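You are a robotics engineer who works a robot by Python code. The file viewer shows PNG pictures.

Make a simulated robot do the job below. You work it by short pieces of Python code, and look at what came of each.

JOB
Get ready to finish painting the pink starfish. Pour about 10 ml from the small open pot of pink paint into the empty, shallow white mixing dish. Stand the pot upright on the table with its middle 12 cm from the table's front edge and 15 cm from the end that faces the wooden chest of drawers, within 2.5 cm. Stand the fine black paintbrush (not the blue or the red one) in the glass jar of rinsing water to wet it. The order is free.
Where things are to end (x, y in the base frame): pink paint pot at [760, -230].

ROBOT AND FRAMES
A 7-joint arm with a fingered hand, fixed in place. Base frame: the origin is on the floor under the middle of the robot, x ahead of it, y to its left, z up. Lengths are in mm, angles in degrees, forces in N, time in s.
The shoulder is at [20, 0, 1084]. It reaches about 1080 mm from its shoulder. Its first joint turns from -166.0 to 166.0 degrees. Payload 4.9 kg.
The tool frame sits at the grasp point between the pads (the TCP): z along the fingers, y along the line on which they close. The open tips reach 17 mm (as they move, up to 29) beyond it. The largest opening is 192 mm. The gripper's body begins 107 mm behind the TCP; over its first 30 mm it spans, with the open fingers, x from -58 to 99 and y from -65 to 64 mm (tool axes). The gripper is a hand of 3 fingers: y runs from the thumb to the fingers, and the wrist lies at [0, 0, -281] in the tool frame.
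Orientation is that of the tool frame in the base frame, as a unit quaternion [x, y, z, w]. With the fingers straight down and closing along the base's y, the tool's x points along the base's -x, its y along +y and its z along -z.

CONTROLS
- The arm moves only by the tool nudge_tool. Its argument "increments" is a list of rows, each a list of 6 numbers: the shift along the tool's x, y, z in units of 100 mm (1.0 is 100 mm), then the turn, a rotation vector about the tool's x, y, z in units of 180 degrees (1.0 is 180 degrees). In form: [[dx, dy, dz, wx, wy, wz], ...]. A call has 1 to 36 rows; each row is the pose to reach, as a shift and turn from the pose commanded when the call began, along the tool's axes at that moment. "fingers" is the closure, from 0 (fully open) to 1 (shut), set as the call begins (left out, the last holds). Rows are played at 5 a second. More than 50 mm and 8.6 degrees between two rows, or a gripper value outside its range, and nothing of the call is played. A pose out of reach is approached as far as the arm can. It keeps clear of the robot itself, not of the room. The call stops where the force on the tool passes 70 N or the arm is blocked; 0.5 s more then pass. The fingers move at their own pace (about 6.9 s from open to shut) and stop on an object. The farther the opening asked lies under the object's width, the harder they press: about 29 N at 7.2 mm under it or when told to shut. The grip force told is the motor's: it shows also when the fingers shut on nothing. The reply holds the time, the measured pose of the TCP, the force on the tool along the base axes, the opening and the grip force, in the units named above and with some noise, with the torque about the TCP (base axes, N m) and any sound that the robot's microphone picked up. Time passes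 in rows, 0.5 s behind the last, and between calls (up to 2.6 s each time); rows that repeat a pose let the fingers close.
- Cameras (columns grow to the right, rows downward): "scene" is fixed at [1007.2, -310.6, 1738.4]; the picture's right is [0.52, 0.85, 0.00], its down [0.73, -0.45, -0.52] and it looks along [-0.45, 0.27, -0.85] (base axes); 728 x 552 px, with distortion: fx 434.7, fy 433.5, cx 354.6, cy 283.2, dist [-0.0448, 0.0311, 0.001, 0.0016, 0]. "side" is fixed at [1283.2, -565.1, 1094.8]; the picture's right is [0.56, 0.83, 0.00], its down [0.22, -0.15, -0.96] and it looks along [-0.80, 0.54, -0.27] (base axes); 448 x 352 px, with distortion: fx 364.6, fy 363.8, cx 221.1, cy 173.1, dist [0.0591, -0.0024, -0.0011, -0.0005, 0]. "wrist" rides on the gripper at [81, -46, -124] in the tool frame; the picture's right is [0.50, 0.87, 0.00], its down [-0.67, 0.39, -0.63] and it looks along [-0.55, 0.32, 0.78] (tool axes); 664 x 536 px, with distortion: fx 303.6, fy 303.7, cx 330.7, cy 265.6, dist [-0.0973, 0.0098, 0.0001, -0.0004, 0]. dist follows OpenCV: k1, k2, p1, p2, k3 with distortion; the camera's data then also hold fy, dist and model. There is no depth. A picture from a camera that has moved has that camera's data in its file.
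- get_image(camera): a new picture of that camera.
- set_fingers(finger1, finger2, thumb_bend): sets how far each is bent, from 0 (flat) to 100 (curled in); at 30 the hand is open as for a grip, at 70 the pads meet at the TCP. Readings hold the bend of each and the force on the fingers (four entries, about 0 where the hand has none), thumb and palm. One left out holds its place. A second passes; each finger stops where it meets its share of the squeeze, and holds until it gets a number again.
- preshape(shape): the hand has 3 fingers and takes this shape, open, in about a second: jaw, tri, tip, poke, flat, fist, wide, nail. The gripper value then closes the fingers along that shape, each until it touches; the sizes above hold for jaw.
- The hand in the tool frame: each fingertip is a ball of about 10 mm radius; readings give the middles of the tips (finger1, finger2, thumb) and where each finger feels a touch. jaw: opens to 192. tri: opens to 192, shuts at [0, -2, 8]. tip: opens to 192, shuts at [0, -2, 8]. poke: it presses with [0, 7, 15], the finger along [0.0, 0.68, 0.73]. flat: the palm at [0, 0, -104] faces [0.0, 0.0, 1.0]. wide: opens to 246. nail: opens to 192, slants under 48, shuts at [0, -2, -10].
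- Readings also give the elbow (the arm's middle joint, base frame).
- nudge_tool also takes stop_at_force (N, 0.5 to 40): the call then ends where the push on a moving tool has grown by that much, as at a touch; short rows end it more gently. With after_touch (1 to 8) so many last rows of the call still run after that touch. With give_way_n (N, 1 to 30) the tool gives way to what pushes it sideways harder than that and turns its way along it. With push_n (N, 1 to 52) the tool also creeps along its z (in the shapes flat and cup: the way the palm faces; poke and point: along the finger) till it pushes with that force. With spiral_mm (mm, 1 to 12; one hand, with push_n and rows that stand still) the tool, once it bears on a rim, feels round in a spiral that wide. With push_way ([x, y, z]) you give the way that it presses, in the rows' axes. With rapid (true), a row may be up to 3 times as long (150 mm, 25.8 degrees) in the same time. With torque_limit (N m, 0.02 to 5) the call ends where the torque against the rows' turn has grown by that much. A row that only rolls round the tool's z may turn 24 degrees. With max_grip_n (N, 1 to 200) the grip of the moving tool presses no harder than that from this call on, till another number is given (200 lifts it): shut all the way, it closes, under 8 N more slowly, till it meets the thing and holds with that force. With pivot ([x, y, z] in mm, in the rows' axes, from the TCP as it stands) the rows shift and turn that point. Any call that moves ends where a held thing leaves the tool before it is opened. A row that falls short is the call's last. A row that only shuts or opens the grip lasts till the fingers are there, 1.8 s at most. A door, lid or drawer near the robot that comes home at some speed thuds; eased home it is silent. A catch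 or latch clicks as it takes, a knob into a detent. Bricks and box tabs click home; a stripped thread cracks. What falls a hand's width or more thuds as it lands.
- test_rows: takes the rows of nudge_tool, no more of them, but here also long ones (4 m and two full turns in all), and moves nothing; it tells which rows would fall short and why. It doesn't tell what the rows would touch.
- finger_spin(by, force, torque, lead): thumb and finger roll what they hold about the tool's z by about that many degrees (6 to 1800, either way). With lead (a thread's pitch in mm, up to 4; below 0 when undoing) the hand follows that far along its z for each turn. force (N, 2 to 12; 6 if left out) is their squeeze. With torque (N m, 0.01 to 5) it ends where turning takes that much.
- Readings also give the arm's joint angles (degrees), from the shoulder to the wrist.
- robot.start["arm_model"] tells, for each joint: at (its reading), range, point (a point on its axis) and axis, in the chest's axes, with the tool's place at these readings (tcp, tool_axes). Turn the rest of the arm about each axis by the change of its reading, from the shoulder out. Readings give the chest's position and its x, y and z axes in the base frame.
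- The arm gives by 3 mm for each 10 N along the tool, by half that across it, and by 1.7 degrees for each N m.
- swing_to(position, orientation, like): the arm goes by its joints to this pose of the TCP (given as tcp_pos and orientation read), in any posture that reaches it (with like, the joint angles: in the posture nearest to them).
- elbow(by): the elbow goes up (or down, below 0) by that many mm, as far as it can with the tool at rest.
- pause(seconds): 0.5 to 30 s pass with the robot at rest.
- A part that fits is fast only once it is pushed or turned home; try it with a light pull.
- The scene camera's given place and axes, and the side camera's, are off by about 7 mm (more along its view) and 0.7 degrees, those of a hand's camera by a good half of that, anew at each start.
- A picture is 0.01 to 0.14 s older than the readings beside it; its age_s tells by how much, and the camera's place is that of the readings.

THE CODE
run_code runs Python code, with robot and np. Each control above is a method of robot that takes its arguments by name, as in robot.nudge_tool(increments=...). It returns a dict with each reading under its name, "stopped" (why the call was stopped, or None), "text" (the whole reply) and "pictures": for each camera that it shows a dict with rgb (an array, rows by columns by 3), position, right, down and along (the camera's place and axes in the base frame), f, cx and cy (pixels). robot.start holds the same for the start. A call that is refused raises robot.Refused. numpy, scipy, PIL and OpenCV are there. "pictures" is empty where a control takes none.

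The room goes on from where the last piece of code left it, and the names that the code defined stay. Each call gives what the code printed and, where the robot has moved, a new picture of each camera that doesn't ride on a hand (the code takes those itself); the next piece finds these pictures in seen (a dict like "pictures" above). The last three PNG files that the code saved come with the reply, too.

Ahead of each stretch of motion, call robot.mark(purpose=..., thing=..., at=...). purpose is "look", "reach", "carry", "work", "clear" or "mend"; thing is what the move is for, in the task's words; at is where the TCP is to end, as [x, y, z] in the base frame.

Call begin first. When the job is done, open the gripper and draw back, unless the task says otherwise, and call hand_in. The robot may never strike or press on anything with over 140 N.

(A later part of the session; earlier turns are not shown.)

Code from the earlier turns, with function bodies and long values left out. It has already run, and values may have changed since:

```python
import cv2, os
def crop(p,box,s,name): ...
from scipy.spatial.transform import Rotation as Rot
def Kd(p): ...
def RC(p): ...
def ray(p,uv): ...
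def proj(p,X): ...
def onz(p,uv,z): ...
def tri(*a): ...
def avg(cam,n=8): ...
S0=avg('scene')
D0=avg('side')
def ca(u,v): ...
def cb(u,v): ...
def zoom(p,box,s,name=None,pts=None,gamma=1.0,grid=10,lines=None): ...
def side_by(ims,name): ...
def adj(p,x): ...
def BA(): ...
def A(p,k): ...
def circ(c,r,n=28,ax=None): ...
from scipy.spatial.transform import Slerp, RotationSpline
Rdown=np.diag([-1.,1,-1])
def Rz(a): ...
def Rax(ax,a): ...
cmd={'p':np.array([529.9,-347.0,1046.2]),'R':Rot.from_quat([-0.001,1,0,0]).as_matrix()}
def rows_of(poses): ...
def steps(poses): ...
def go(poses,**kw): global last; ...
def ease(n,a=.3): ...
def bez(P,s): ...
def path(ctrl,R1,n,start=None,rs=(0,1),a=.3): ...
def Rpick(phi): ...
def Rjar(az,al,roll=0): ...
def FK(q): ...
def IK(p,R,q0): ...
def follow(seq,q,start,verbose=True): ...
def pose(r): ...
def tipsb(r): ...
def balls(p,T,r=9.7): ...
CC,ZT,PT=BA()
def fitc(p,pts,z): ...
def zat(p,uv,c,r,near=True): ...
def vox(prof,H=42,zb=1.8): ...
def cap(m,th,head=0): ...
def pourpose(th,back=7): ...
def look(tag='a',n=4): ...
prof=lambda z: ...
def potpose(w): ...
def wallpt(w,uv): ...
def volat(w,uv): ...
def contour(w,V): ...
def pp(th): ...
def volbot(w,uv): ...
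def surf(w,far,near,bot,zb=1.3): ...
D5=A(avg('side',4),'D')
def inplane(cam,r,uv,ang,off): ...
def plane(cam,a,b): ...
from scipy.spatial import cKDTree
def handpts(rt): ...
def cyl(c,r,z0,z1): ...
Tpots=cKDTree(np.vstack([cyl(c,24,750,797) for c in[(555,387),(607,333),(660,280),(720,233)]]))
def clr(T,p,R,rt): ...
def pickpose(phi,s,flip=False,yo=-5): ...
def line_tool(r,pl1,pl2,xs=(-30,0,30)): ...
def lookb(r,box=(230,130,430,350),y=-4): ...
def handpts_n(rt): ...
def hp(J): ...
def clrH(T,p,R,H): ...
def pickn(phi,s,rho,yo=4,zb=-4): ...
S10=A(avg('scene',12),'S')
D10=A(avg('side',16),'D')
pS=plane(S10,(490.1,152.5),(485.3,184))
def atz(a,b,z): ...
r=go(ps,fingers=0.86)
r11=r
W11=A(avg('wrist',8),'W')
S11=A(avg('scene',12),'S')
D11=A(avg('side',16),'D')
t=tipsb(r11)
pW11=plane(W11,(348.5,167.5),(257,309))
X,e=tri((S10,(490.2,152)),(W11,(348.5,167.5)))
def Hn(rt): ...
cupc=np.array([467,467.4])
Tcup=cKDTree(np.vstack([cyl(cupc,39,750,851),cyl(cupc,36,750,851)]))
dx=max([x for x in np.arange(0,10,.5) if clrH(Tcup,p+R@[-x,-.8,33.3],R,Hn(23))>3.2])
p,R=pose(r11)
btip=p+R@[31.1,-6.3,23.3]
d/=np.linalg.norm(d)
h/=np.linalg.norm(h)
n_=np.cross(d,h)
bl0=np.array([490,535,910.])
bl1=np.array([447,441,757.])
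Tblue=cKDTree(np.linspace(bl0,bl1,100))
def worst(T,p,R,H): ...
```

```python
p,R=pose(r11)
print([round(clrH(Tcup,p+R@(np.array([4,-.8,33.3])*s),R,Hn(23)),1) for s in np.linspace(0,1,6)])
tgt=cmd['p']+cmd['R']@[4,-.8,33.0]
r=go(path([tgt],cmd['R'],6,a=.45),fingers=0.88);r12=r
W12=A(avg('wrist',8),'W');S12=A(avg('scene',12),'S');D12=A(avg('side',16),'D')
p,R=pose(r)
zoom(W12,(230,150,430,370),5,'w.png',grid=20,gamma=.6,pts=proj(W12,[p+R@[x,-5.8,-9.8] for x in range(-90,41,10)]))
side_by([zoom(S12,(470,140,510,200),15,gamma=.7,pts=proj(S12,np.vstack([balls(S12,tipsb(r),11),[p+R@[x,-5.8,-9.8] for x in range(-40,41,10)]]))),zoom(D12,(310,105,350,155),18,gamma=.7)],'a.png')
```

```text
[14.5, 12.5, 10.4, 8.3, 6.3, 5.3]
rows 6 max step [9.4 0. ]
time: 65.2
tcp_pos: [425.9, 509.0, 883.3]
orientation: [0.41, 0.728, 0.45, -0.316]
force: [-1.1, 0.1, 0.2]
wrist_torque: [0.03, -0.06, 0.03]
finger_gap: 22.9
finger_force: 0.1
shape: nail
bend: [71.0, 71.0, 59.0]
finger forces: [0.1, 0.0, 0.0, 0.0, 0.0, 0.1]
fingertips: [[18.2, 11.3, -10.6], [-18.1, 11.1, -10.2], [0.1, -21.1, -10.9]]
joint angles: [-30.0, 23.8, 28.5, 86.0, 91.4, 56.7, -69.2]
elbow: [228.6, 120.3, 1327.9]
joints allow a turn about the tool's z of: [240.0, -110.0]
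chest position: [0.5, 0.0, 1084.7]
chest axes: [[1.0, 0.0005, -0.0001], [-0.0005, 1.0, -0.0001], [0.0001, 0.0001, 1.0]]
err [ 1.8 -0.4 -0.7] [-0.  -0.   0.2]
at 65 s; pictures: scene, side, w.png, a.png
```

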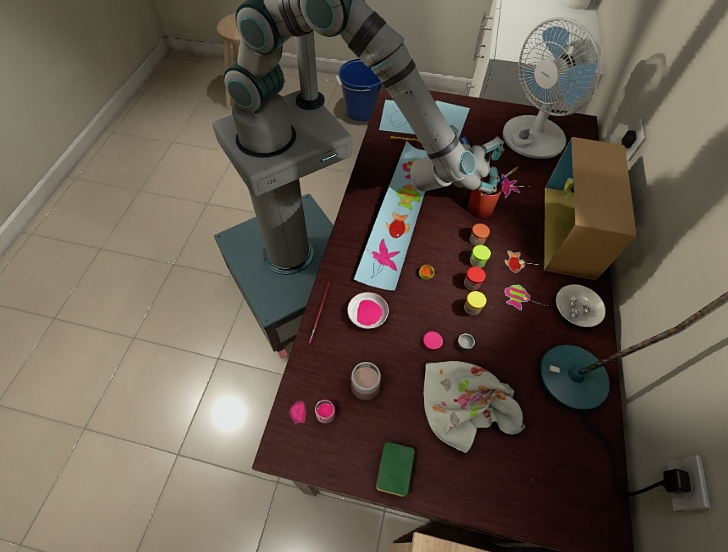

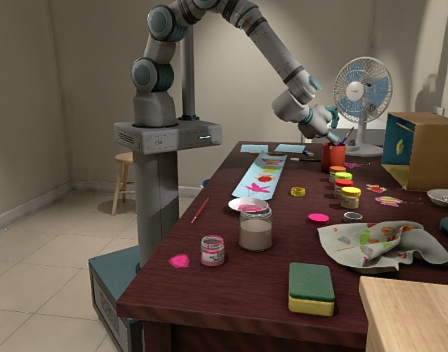

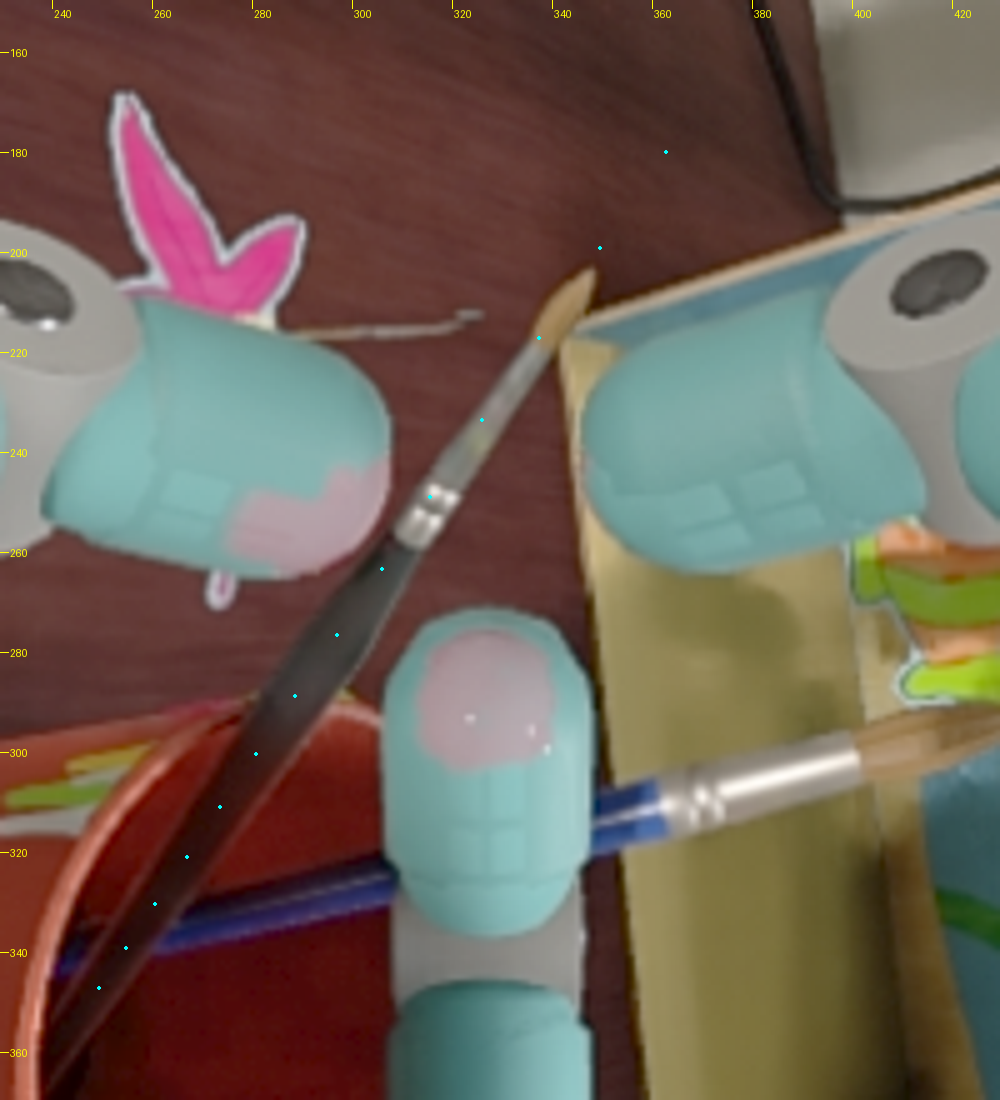

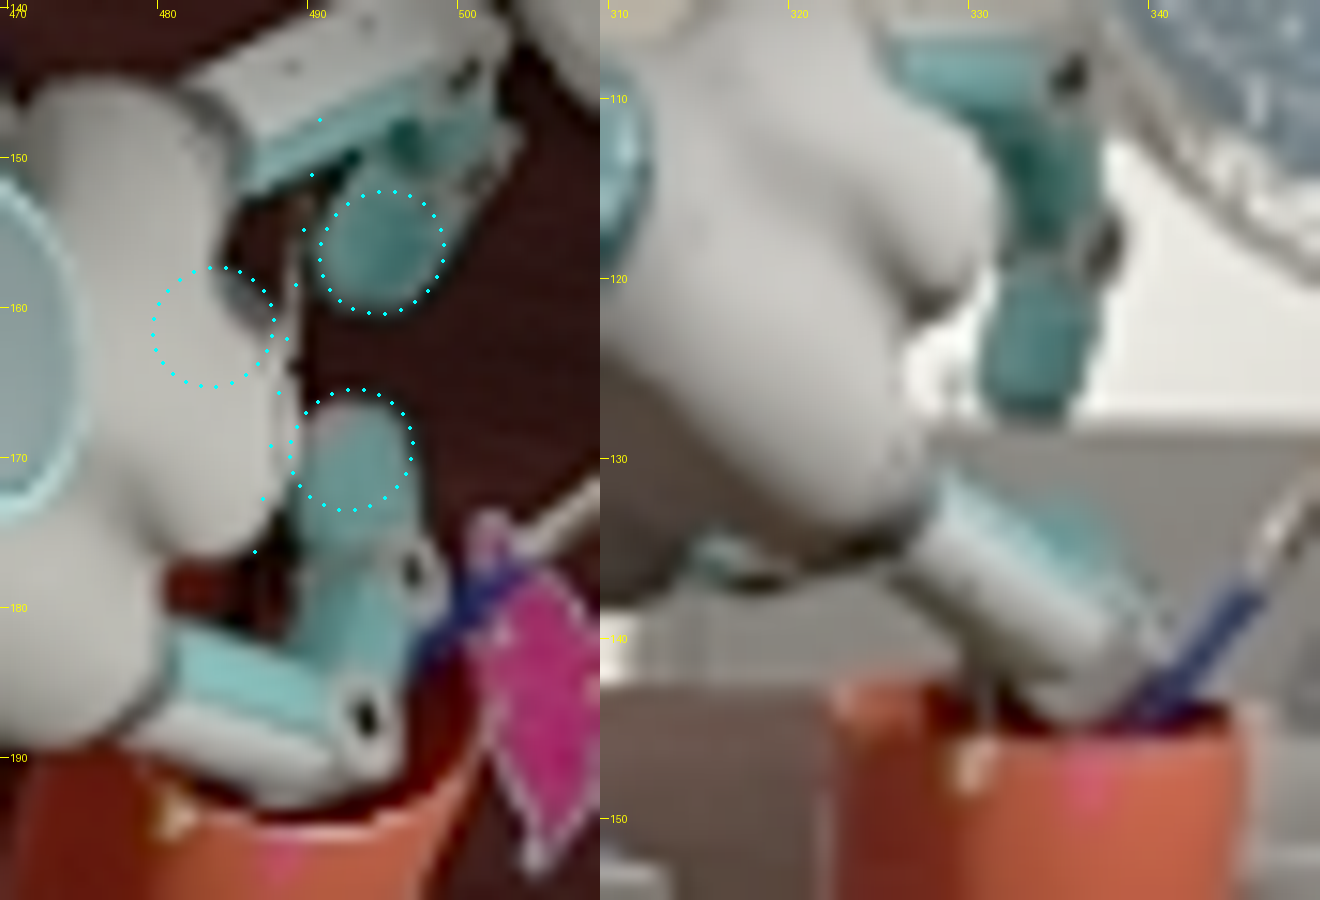

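```python
tgt=cmd['p']+cmd['R']@[-2.5,-1.7,0]
r=go([(tgt,cmd['R'])]*5,fingers=1.0,max_grip_n=5);r13=r
def lookn(r,name='w.png',box=(200,150,400,400)):
    w=A(avg('wrist',6),'W'); p,R=pose(r)
    zoom(w,box,4.5,name,grid=20,gamma=.55,pts=proj(w,[p+R@[x,-3,-10.5] for x in range(-150,41,10)])); return w
W13=lookn(r);S13=A(avg('scene',12),'S');D13=A(avg('side',16),'D')
side_by([zoom(S13,(470,140,510,200),15,gamma=.7),zoom(D13,(310,105,350,155),18,gamma=.7)],'a.png')
```

```text
rows 5 max step [3. 0.]
time: 66.7
tcp_pos: [424.2, 507.8, 879.8]
orientation: [0.41, 0.728, 0.45, -0.316]
force: [-0.6, -0.5, 0.4]
mean force: [0.11, 0.1, 0.76]
wrist_torque: [0.0, 0.02, -0.01]
finger_gap: 5.4
finger_force: 4.8
shape: nail
bend: [75.0, 75.0, 61.0]
finger forces: [6.2, 5.6, 0.1, 0.1, 4.2, 0.0]
fingertips: [[8.2, 3.5, -11.3], [-9.1, 4.8, -10.2], [-0.7, -14.8, -11.2]]
touch: [[2.5, 2.0, -6.6], [-2.6, 2.4, -5.5], [-1.5, -6.9, -10.6]]
joint angles: [-30.0, 23.9, 28.7, 86.1, 91.6, 56.8, -69.7]
elbow: [230.3, 124.7, 1329.1]
joints allow a turn about the tool's z of: [240.0, -110.0]
chest position: [0.5, 0.0, 1084.7]
chest axes: [[1.0, 0.0005, -0.0001], [-0.0005, 1.0, -0.0001], [0.0001, 0.0001, 1.0]]
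err [ 0.4 -0.4 -1.4] [-0.  -0.   0.2]
at 67 s; pictures: scene, side, w.png, a.png
```

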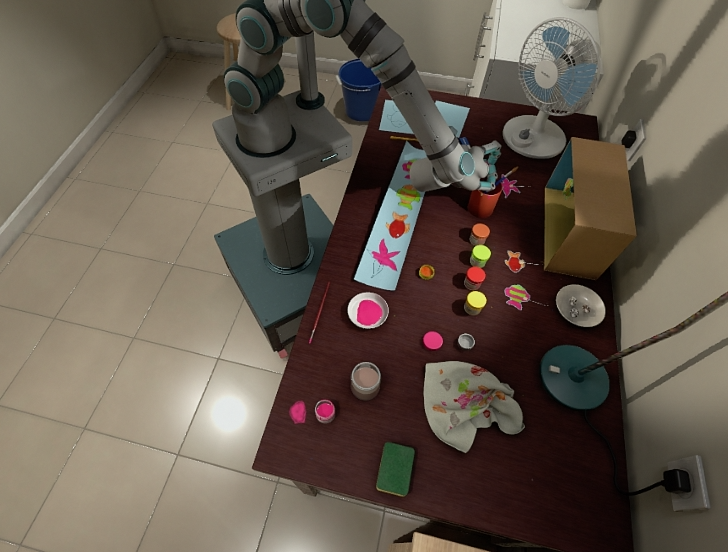

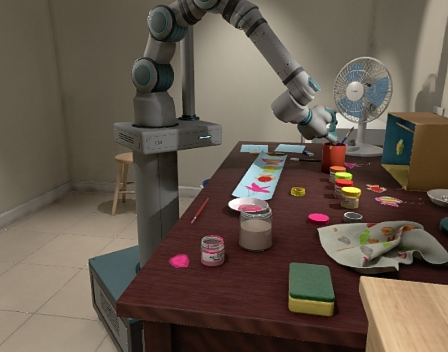

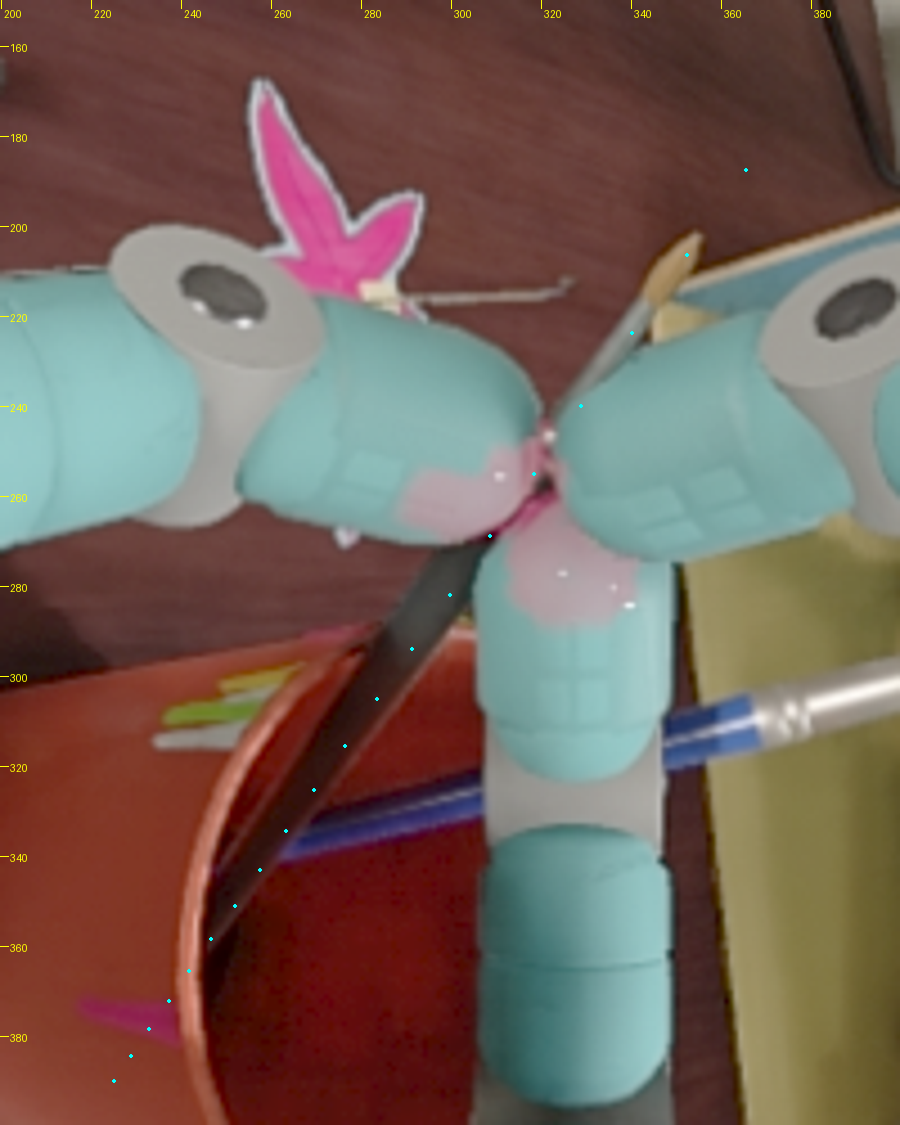

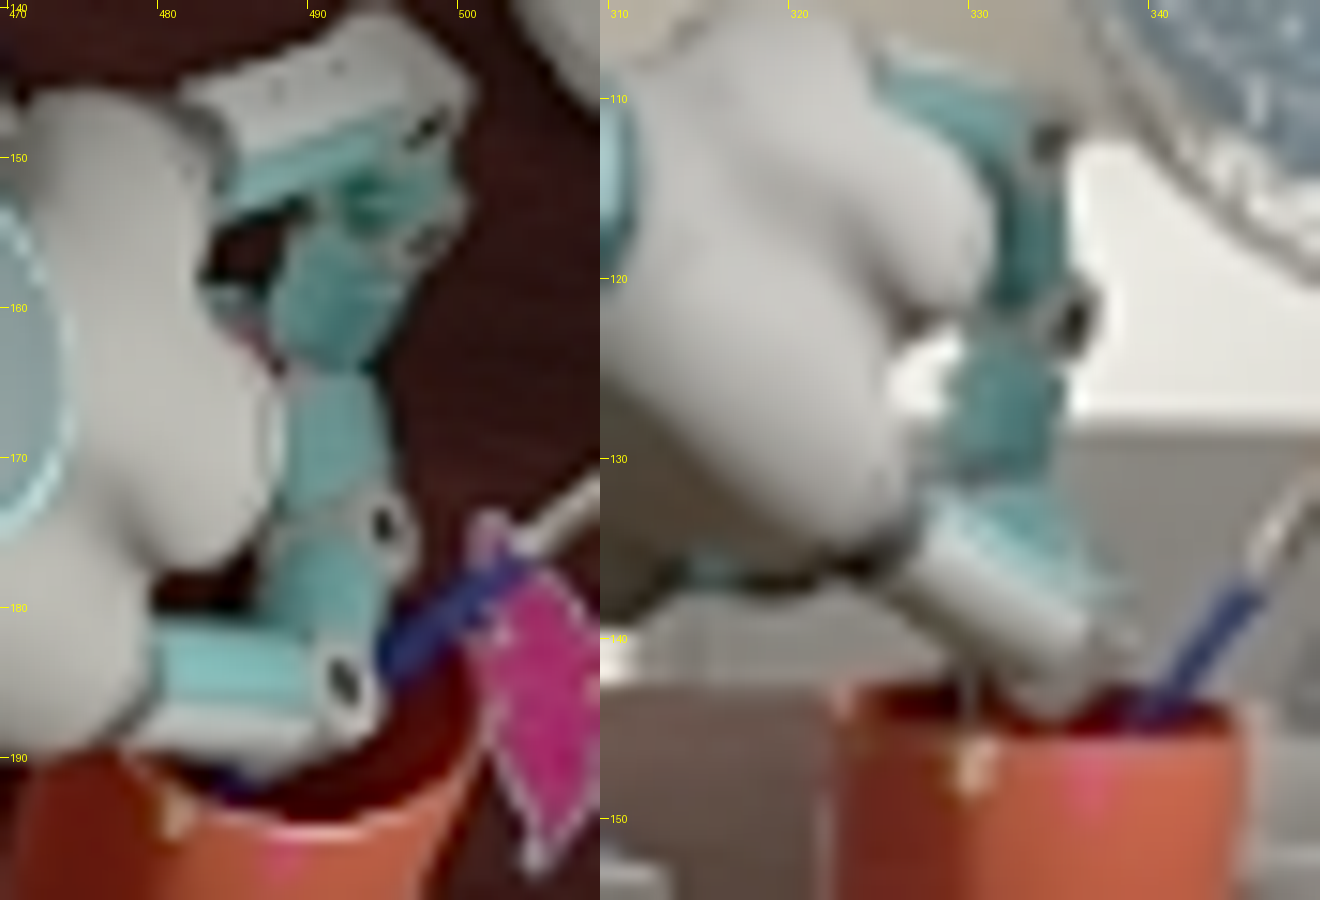

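```python
lid=PT['pinklid'].copy()
GAM=98; Rl=Rz(GAM-180)@Rdown
bt=np.array([32,-4.3,-10.3]); be=np.array([-154,-4.3,-10.3])
lay=lid+[0,0,3.6]-Rl@[-56,-4.3,-10.3]
hov=lay+[0,0,24]
g0=cmd['p'].copy();Rk=cmd['R'].copy()
def spline_path(P,Rs,n,a=.3,wrot=3.0):
    P=np.array(P);RR=Rot.from_matrix(Rs)
    L=np.r_[0,np.cumsum(np.hypot(np.linalg.norm(np.diff(P,axis=0),axis=1),wrot*np.degrees((RR[:-1].inv()*RR[1:]).magnitude())))]
    return P,RR,L
out1=g0+112*d-4*n_
X1=np.linspace(g0,out1,40)
u=np.linspace(0,1,120)[1:]
X2=bez([out1,out1+55*d+[0,0,15],[470,420,1060],hov+[0,0,170],hov],u)
sm=lambda t:(lambda t:t*t*(3-2*t))(np.clip(t,0,1))
sl=Slerp([0,1],Rot.from_matrix([Rk,Rl]))
Pp=np.vstack([X1,X2]);uu=np.r_[np.zeros(40),sm((u-.02)/.8)]
Ls=np.r_[0,np.cumsum(np.linalg.norm(np.diff(Pp,axis=0),axis=1))]
vel=np.interp(Ls,[0,3,20,110,170,280,Ls[-1]-140,Ls[-1]-30,Ls[-1]-3,Ls[-1]],[10,25,55,75,90,190,190,85,25,10])
T=np.r_[0,np.cumsum(np.diff(Ls)/(.5*(vel[1:]+vel[:-1])))];print(T[-1],Ls[-1])
tt=np.linspace(0,T[-1],37)[1:]
ps=[(np.array([np.interp(t,T,Pp[:,i]) for i in range(3)]),sl(np.interp(t,T,uu)).as_matrix()) for t in tt]
def bclr(Tr,p,R): return round(float(Tr.query(np.linspace(p+R@bt,p+R@be,60))[0].min()))
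for p,R in ps: print(p,p+R@be,bclr(Tcup,p,R),bclr(Tblue,p,R),bclr(Tpots,p,R),'hand',[round(clrH(Tr,p,R,Hn(11))) for Tr in(Tcup,Tblue,Tpots)])
print(steps(ps),robot.test_rows(increments=rows_of(ps))['text'])
```

```text
7.009493002386272 775.5563524498416
[422.2 509.2 884.3] [490.6 450.3 759. ] 3 4 66 hand [12, 19, 92]
[419.6 510.9 889.5] [488.  452.1 764.2] 3 4 69 hand [18, 22, 98]
[416.  513.4 896.8] [484.4 454.5 771.5] 3 4 74 hand [23, 27, 106]
[411.4 516.4 906. ] [479.8 457.6 780.8] 4 5 79 hand [32, 33, 117]
[406.5 519.7 915.8] [474.9 460.8 790.5] 5 5 85 hand [41, 40, 128]
[401.4 523.1 925.9] [469.8 464.2 800.6] 5 6 91 hand [51, 46, 139]
[396.1 526.6 936.5] [464.5 467.7 811.2] 6 6 98 hand [61, 53, 151]
[390.6 530.3 947.6] [459.  471.4 822.3] 7 10 107 hand [71, 60, 164]
[384.8 534.1 959.1] [453.2 475.3 833.9] 7 17 117 hand [83, 68, 178]
[378.8 538.1 971.2] [447.2 479.3 845.9] 8 26 128 hand [94, 76, 192]
[373.6 541.2 984.5] [442.  482.4 859.2] 11 35 139 hand [107, 85, 206]
[374.5 537.6 999. ] [442.8 478.6 873.8] 25 43 143 hand [122, 96, 216]
[ 381.9  527.5 1009. ] [450.  467.5 884.2] 38 51 139 hand [133, 105, 218]
[ 392.   515.1 1014.9] [459.7 453.1 890.7] 44 62 131 hand [140, 110, 217]
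[ 404.1  501.  1018.4] [471.  435.8 895.6] 45 77 123 hand [144, 114, 214]
[ 418.8  484.1 1020.3] [484.6 413.9 899.6] 52 98 115 hand [147, 121, 210]
[ 436.7  464.  1020.4] [500.6 386.4 903.2] 71 125 110 hand [149, 131, 208]
[ 458.1  440.3 1018.3] [519.2 352.4 907. ] 103 150 113 hand [150, 143, 207]
[ 482.6  413.4 1013.7] [539.6 312.8 911.4] 136 171 123 hand [156, 159, 202]
[ 507.3  386.6 1007.1] [559.4 273.1 916.3] 162 183 130 hand [160, 175, 198]
[531.8 360.2 998.8] [578.4 234.8 921.8] 179 196 143 hand [167, 195, 194]
[556.1 334.1 988.8] [597.  198.7 927.1] 187 213 152 hand [179, 213, 187]
[580.1 308.5 977.3] [615.4 165.3 931.7] 196 234 165 hand [195, 233, 177]
[603.8 283.3 964.2] [633.7 134.8 934.2] 209 256 168 hand [212, 256, 166]
[627.  258.7 949.3] [652.3 107.2 933.6] 226 279 162 hand [230, 276, 151]
[649.7 234.8 932.4] [671.1  81.9 928.8] 246 303 147 hand [250, 280, 136]
[671.5 211.9 913.3] [690.2  58.7 918.3] 269 326 128 hand [254, 290, 118]
[692.  190.3 891.4] [709.4  37.2 901.2] 293 348 106 hand [259, 303, 95]
[709.  172.6 868.9] [726.1  19.5 879.2] 314 366 83 hand [266, 317, 76]
[721.2 159.8 847.8] [738.4   6.7 858.1] 331 378 64 hand [272, 326, 61]
[729.6 151.  828.3] [746.8  -2.1 838.6] 343 386 50 hand [275, 331, 48]
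[734.8 145.6 810.8] [752.   -7.5 821.1] 350 390 41 hand [276, 333, 38]
[737.5 142.9 796.6] [754.6 -10.2 806.9] 354 391 37 hand [276, 333, 32]
[738.4 141.9 787. ] [755.6 -11.2 797.3] 356 392 37 hand [275, 331, 29]
[738.7 141.6 781.1] [755.9 -11.5 791.4] 356 392 37 hand [274, 330, 27]
[738.8 141.5 777.2] [756.  -11.6 787.5] 356 391 37 hand [274, 329, 25]
(np.float64(36.99143702709953), np.float64(7.312526366325931)) every row is in reach
fingertips at the last pose, as now bent (base frame): [[744.0, 150.0, 788.0], [747.0, 133.0, 787.0], [726.0, 139.0, 788.0]]
at 67 s; pictures: scene, side
```

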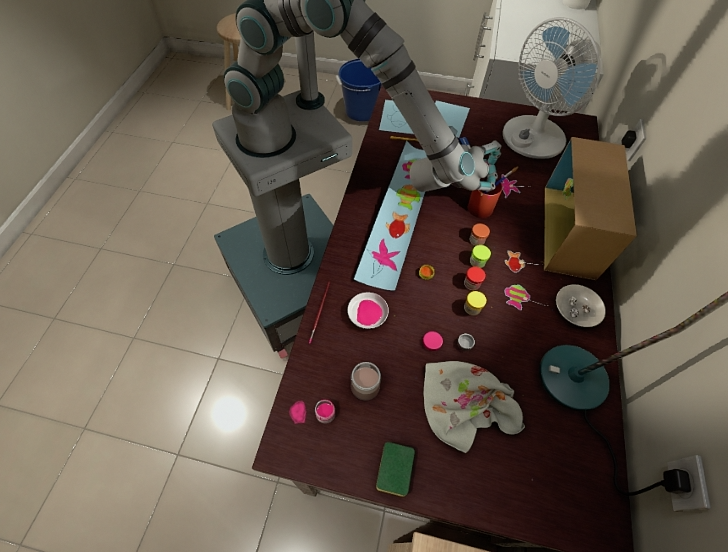

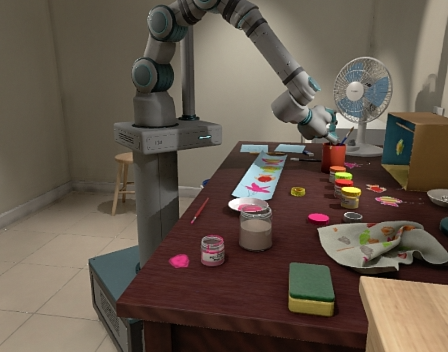

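```python
robot.mark(purpose='carry',thing='fine black paintbrush, out of the cup to a rest on the loose lid (its handle cannot be reached in the cup)',at=lay.round(1).tolist())
r=go(path([X1[10]],Rk,4,a=.45));r14=r
W14=lookn(r)
D14=A(avg('side',8),'D');S14=A(avg('scene',8),'S')
side_by([zoom(S14,(470,130,510,200),13,gamma=.7),zoom(D14,(310,100,350,155),16,gamma=.7)],'a.png')
```

```text
rows 4 max step [11.1  0. ]
time: 68.0
tcp_pos: [412.5, 516.2, 906.2]
orientation: [0.41, 0.727, 0.45, -0.316]
force: [-0.9, 0.2, 0.1]
wrist_torque: [-0.04, 0.0, -0.03]
finger_gap: 3.6
finger_force: 5.2
shape: nail
bend: [75.0, 75.0, 62.0]
finger forces: [0.0, 5.2, 0.0, 0.1, 3.2, 0.0]
fingertips: [[8.0, 4.3, -9.5], [-9.1, 4.8, -10.2], [0.8, -13.8, -10.8]]
touch: [-, [-2.8, 1.7, -4.6], [-3.5, -5.7, -3.8]]
joint angles: [-31.6, 20.3, 28.0, 88.5, 91.6, 55.6, -67.5]
elbow: [209.9, 118.1, 1343.9]
joints allow a turn about the tool's z of: [240.0, -110.0]
chest position: [0.4, 0.0, 1084.7]
chest axes: [[1.0, 0.0005, 0.0], [-0.0005, 1.0, -0.0001], [0.0, 0.0001, 1.0]]
err [ 1.  -0.2  0.3] [0.  0.  0.1]
at 68 s; pictures: scene, side, w.png, a.png
```

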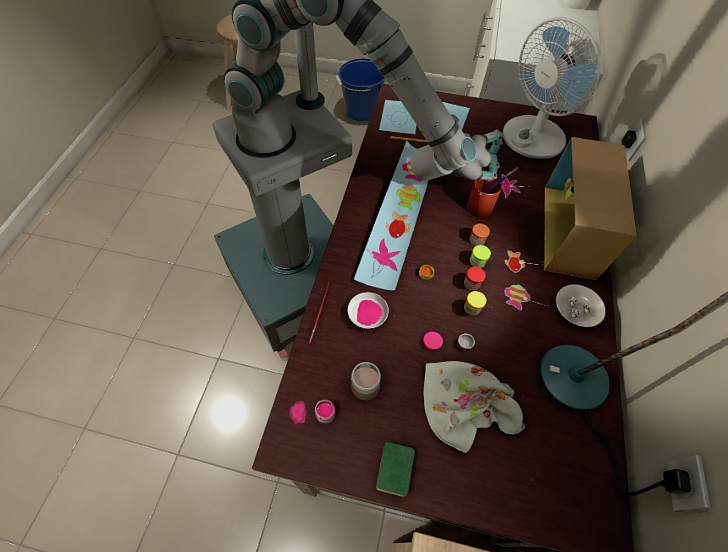

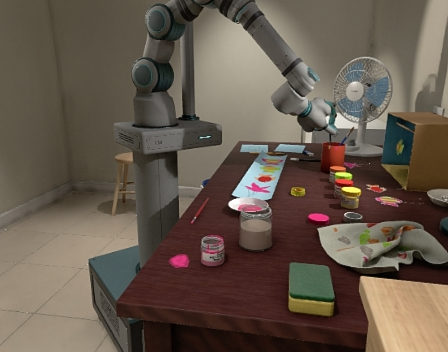

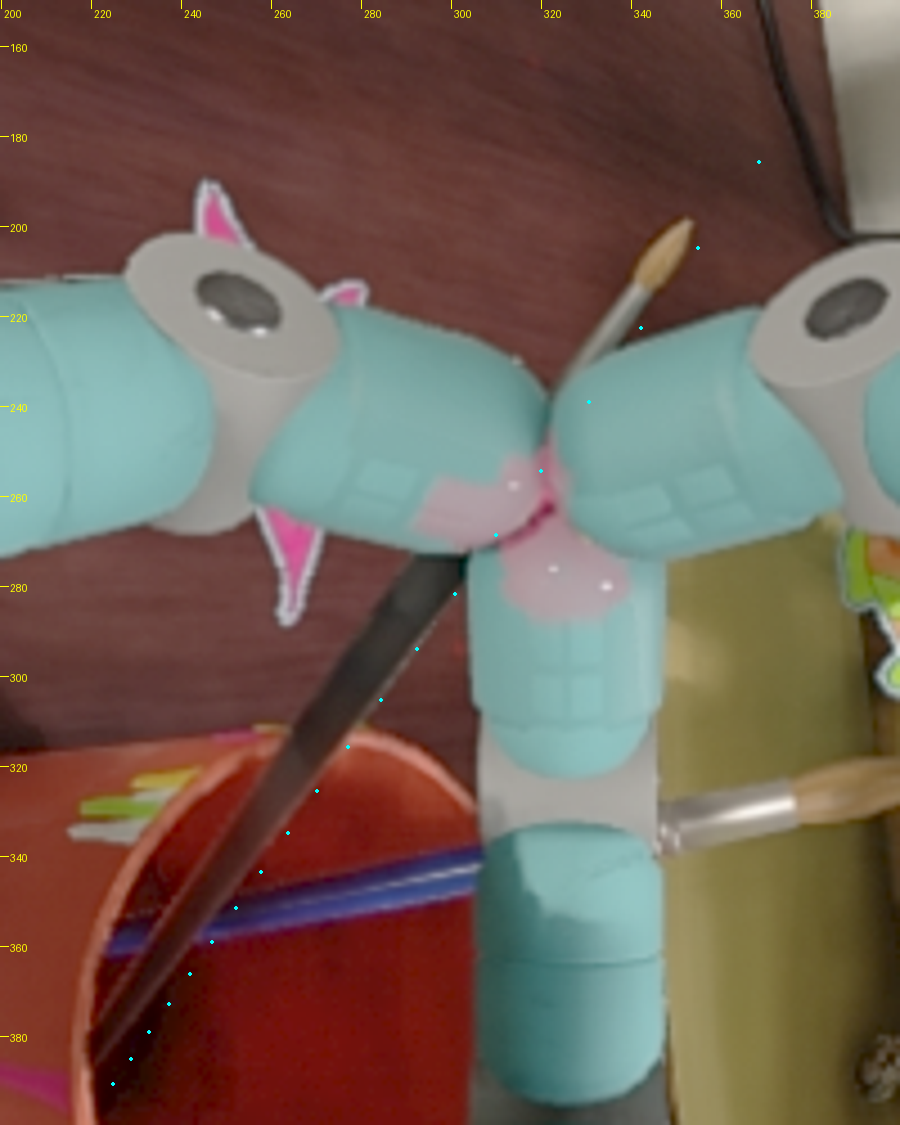

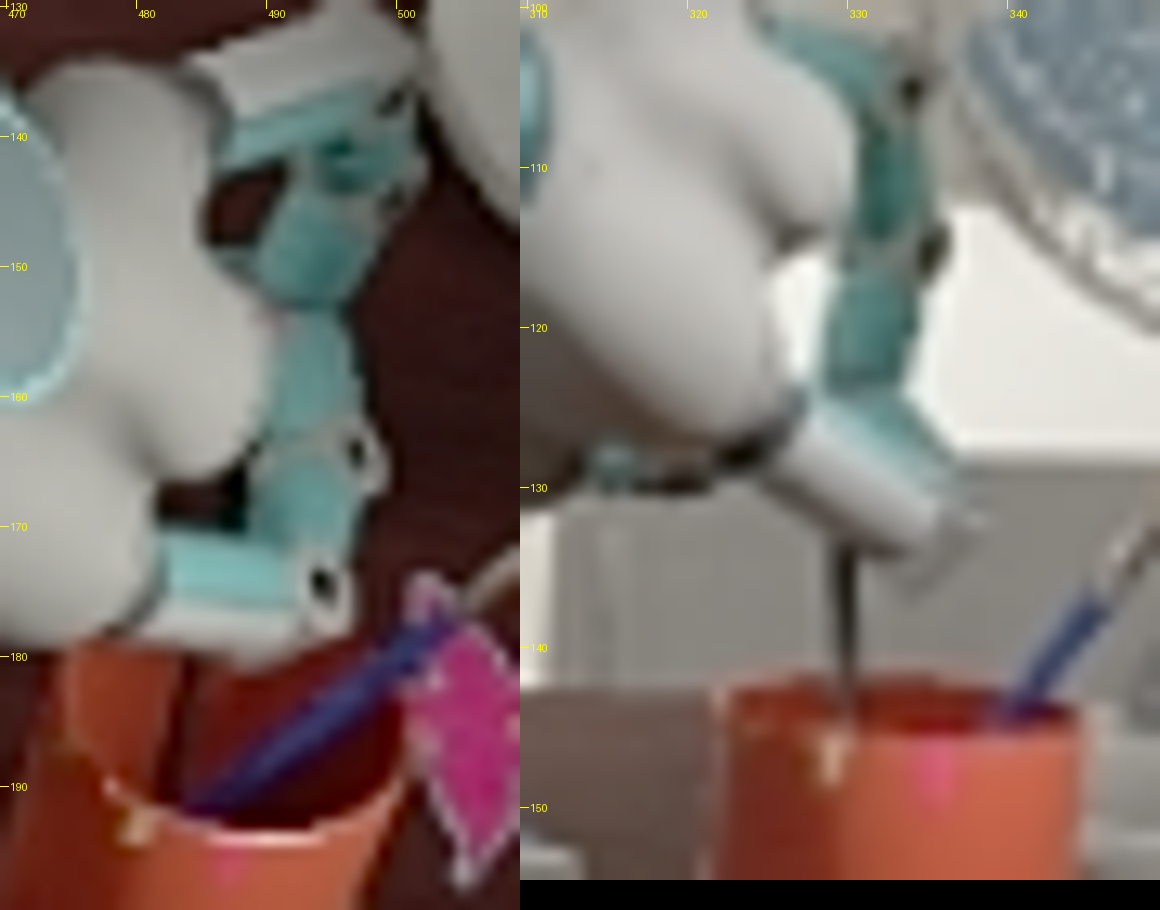

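```python
W14b=lookn(r14)
a=W14['rgb'][190:240,325:365].mean(2).astype(np.float32);b=W14b['rgb'][190:240,325:365].mean(2).astype(np.float32);print(cv2.phaseCorrelate(a,b))
D14=A(avg('side',16),'D');S14=A(avg('scene',16),'S')
pw=plane(W14b,(353.3,198.3),(222,381))
p,R=pose(r14)
def xpl(cam,uv,pl):
    o,v=ray(cam,uv);return o+v*((pl[1]-o)@pl[0])/(v@pl[0])
for cam,uv in[(D14,(329.9,135)),(D14,(329.95,141)),(S14,(484.3,181)),(S14,(482.7,190))]: print(R.T@(xpl(cam,uv,pw)-p))
for z in(-10,-7,-4,-1):
    pl=(R[:,2],p+z*R[:,2]);print(z,R.T@(xpl(W14b,(353.3,198.3),pl)-p),R.T@(xpl(W14b,(297,275.5),pl)-p),R.T@(xpl(W14b,(222,381),pl)-p))
p,R=pose(r13);pl=(R[:,2],p-10*R[:,2]);print('before',R.T@(xpl(W13,(355,201),pl)-p),R.T@(xpl(W13,(302,274),pl)-p),R.T@(xpl(W13,(247,352),pl)-p))
side_by([zoom(W13,(270,190,370,300),9,gamma=.55),zoom(W14b,(270,190,370,300),9,gamma=.55)],'a.png')
side_by([zoom(S13,(470,160,510,205),16,gamma=.6),zoom(S14,(470,160,510,205),16,gamma=.6),zoom(D14,(315,115,350,155),16,gamma=.7)],'b.png')
```

```text
((0.018094956746264046, 0.0002283972595833461), 1.008691798210144)
[-40.3  -5.9  -7.8]
[-64.   -7.1  -9.8]
[-80.9  -8.  -11.7]
[-107.1   -8.7  -11.9]
-10 [ 32.   -4.9 -10. ] [-17.7  -6.3 -10. ] [-138.3   -8.8  -10. ]
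-7 [30.9 -4.  -7. ] [-20.2  -5.3  -7. ] [-143.9   -7.9   -7. ]
-4 [29.7 -3.  -4. ] [-22.7  -4.4  -4. ] [-149.6   -7.1   -4. ]
-1 [28.5 -2.  -1. ] [-25.2  -3.5  -1. ] [-155.2   -6.2   -1. ]
before [ 32.5  -3.2 -10. ] [-15.1  -4.1 -10. ] [-93.7  -5.1 -10. ]
at 68 s; pictures: w.png, a.png, b.png
```

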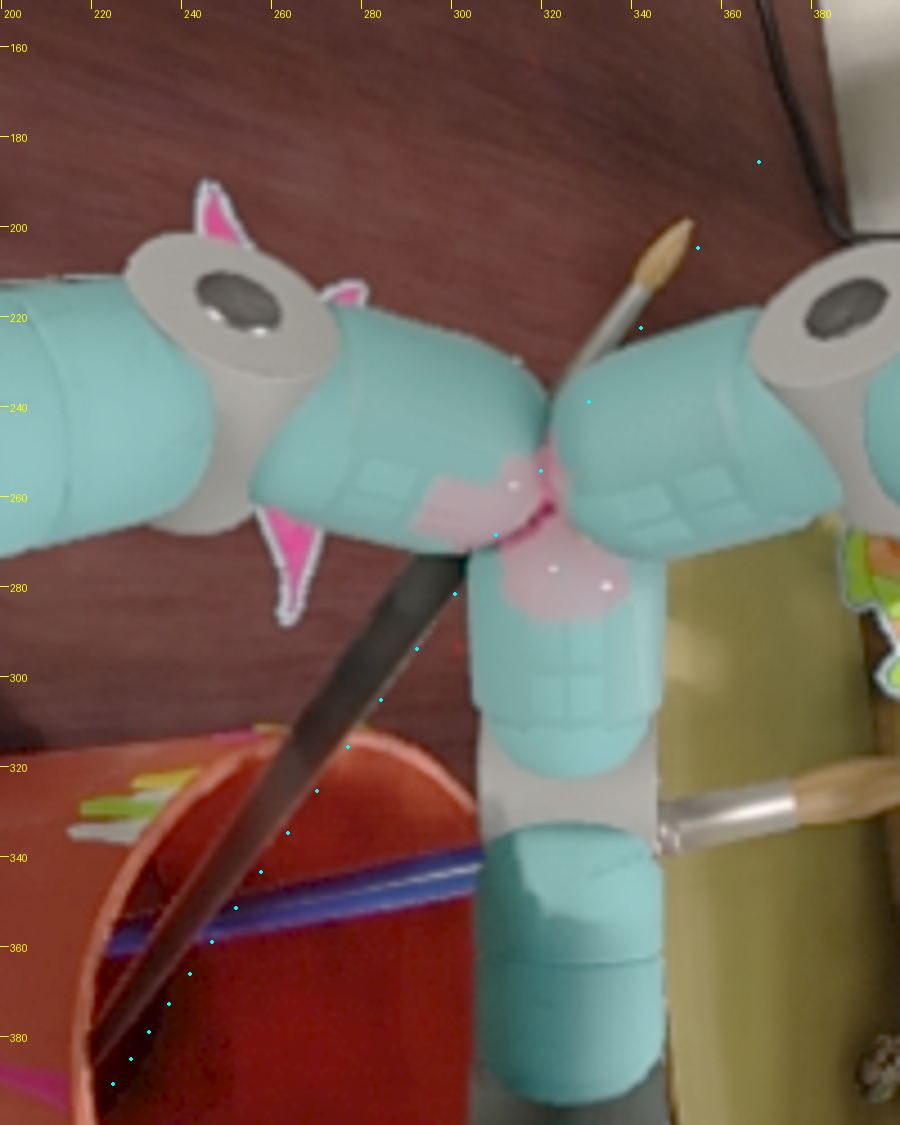

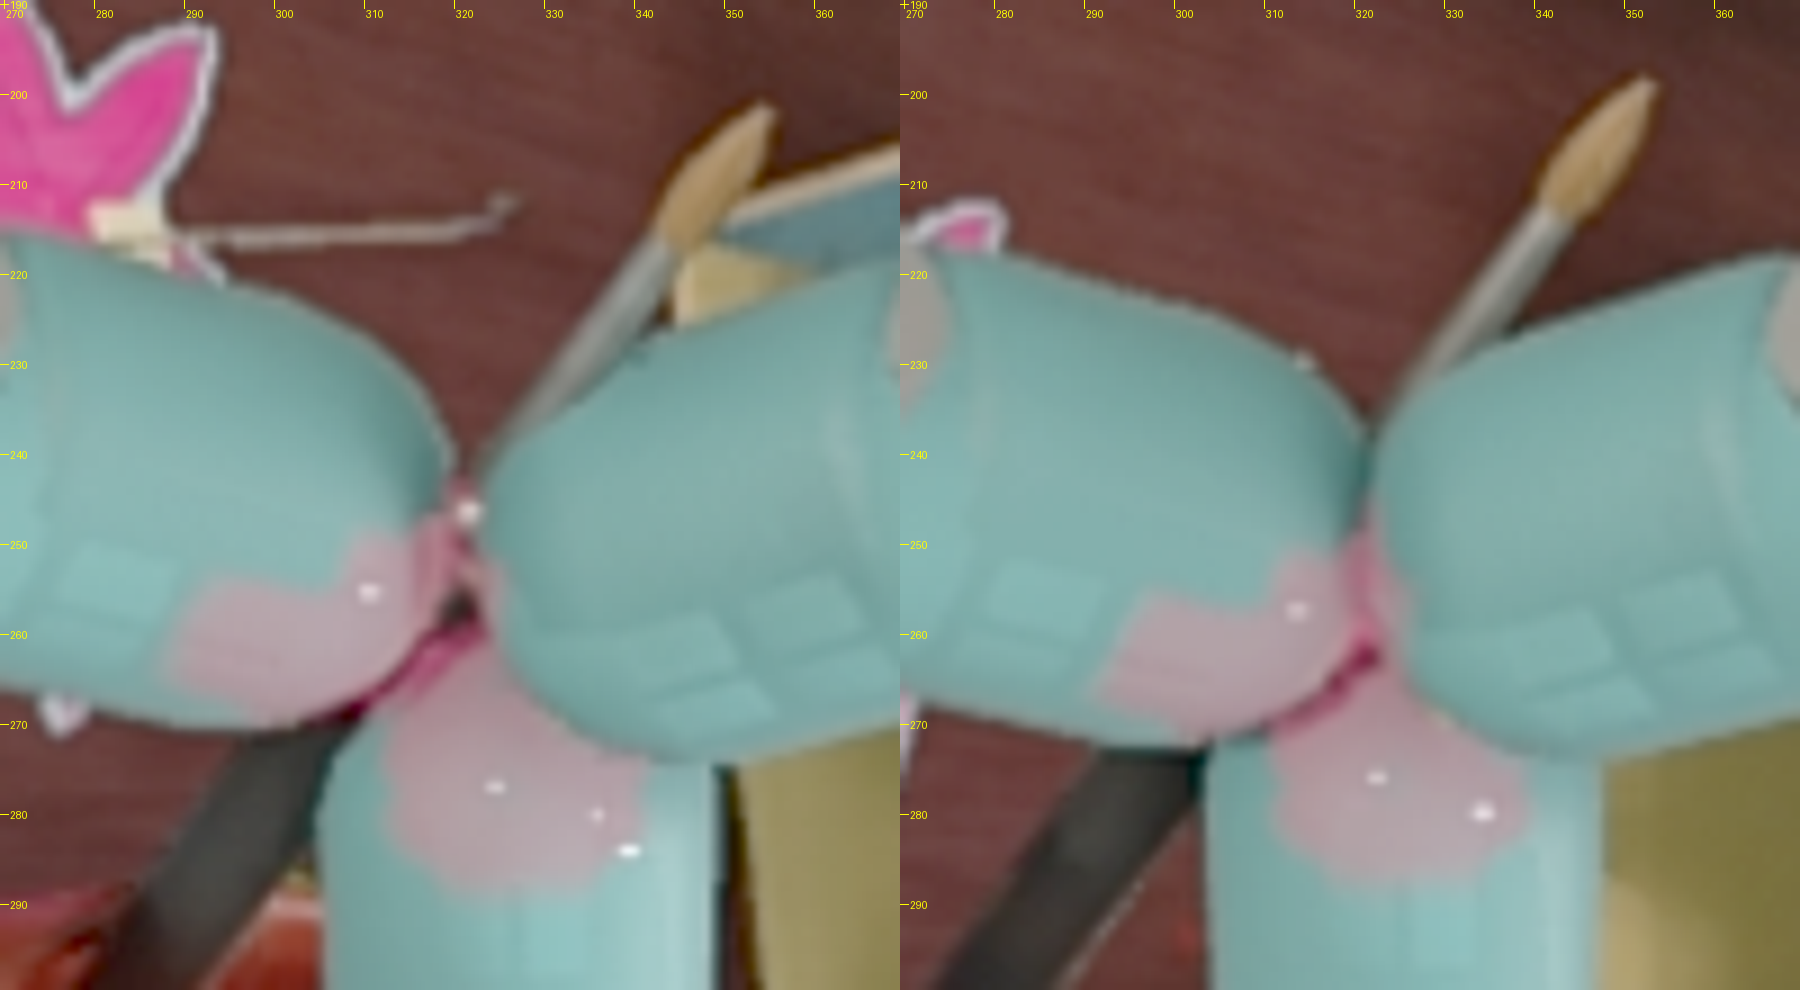

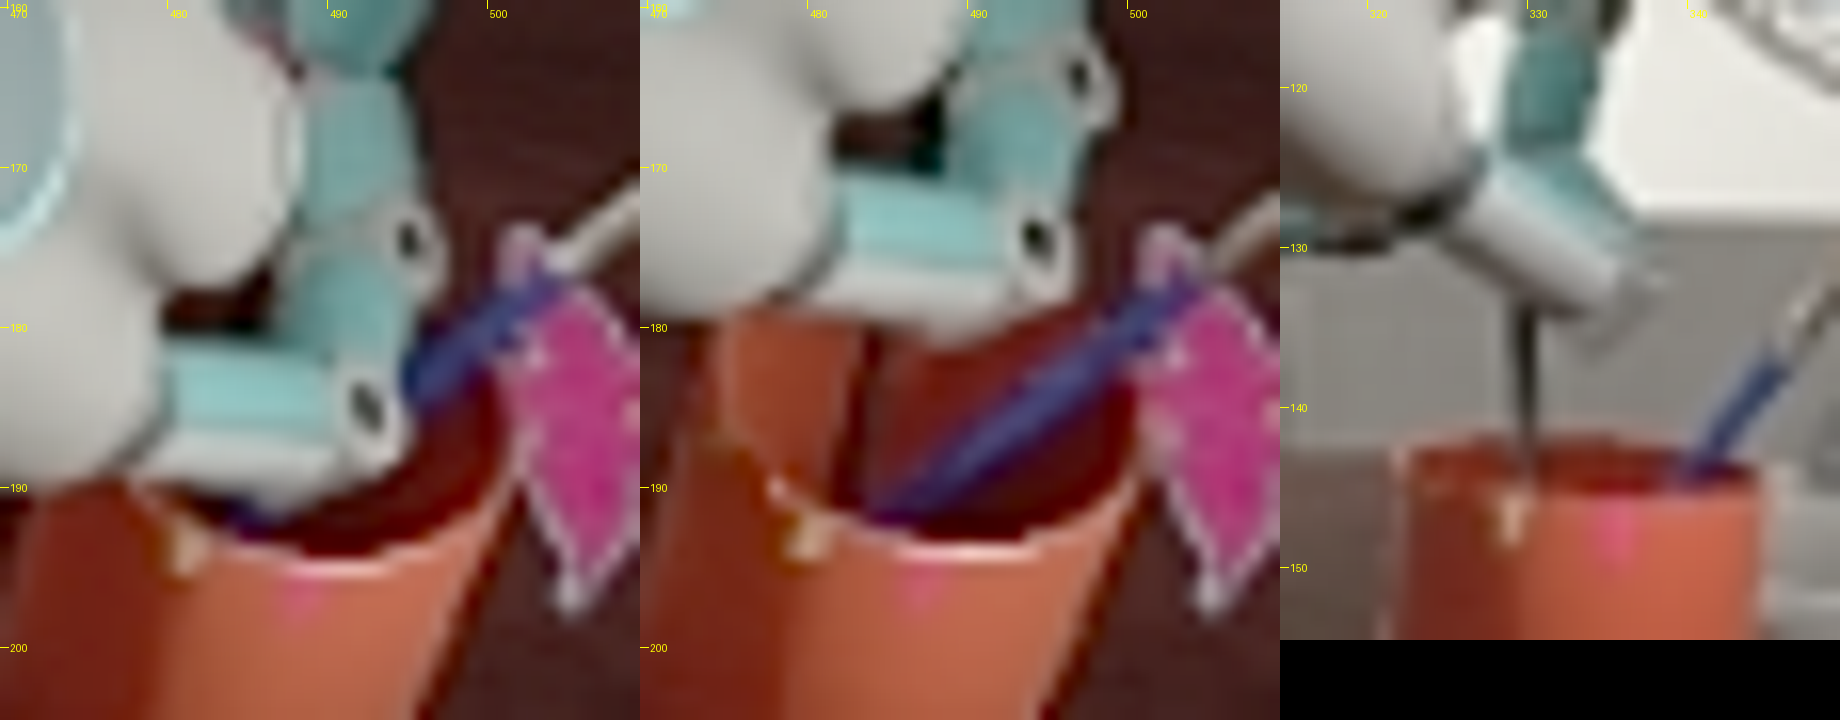

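```python
r=go(path([cmd['p']+14*d-8*n_],Rk,4,a=.45));r15=r
W15=lookn(r)
D15=A(avg('side',16),'D');S15=A(avg('scene',16),'S')
side_by([zoom(S14,(460,160,510,225),11,gamma=.6),zoom(S15,(460,160,510,225),11,gamma=.6),zoom(D15,(315,115,350,175),12,gamma=.7)],'b.png')
```

```text
rows 4 max step [6.2 0. ]
time: 69.0
tcp_pos: [411.8, 516.0, 922.0]
orientation: [0.41, 0.728, 0.45, -0.315]
force: [0.5, -0.2, -0.3]
wrist_torque: [0.01, 0.03, 0.0]
finger_gap: 3.4
finger_force: 5.5
shape: nail
bend: [75.0, 75.0, 62.0]
finger forces: [0.0, 5.2, 0.0, 0.0, 3.2, 0.1]
fingertips: [[8.0, 4.3, -9.5], [-9.1, 4.8, -10.2], [0.8, -13.8, -10.8]]
touch: [-, [-2.3, 2.0, -5.4], [-2.7, -6.7, -4.0]]
joint angles: [-31.8, 18.6, 27.3, 89.3, 90.6, 55.4, -65.6]
elbow: [201.4, 109.9, 1351.4]
joints allow a turn about the tool's z of: [240.0, -110.0]
chest position: [0.5, 0.0, 1084.7]
chest axes: [[1.0, 0.0005, -0.0001], [-0.0005, 1.0, -0.0001], [0.0001, 0.0001, 1.0]]
err [ 1.1 -0.9  0. ] [-0.  -0.1  0.1]
at 69 s; pictures: scene, side, w.png, b.png
```

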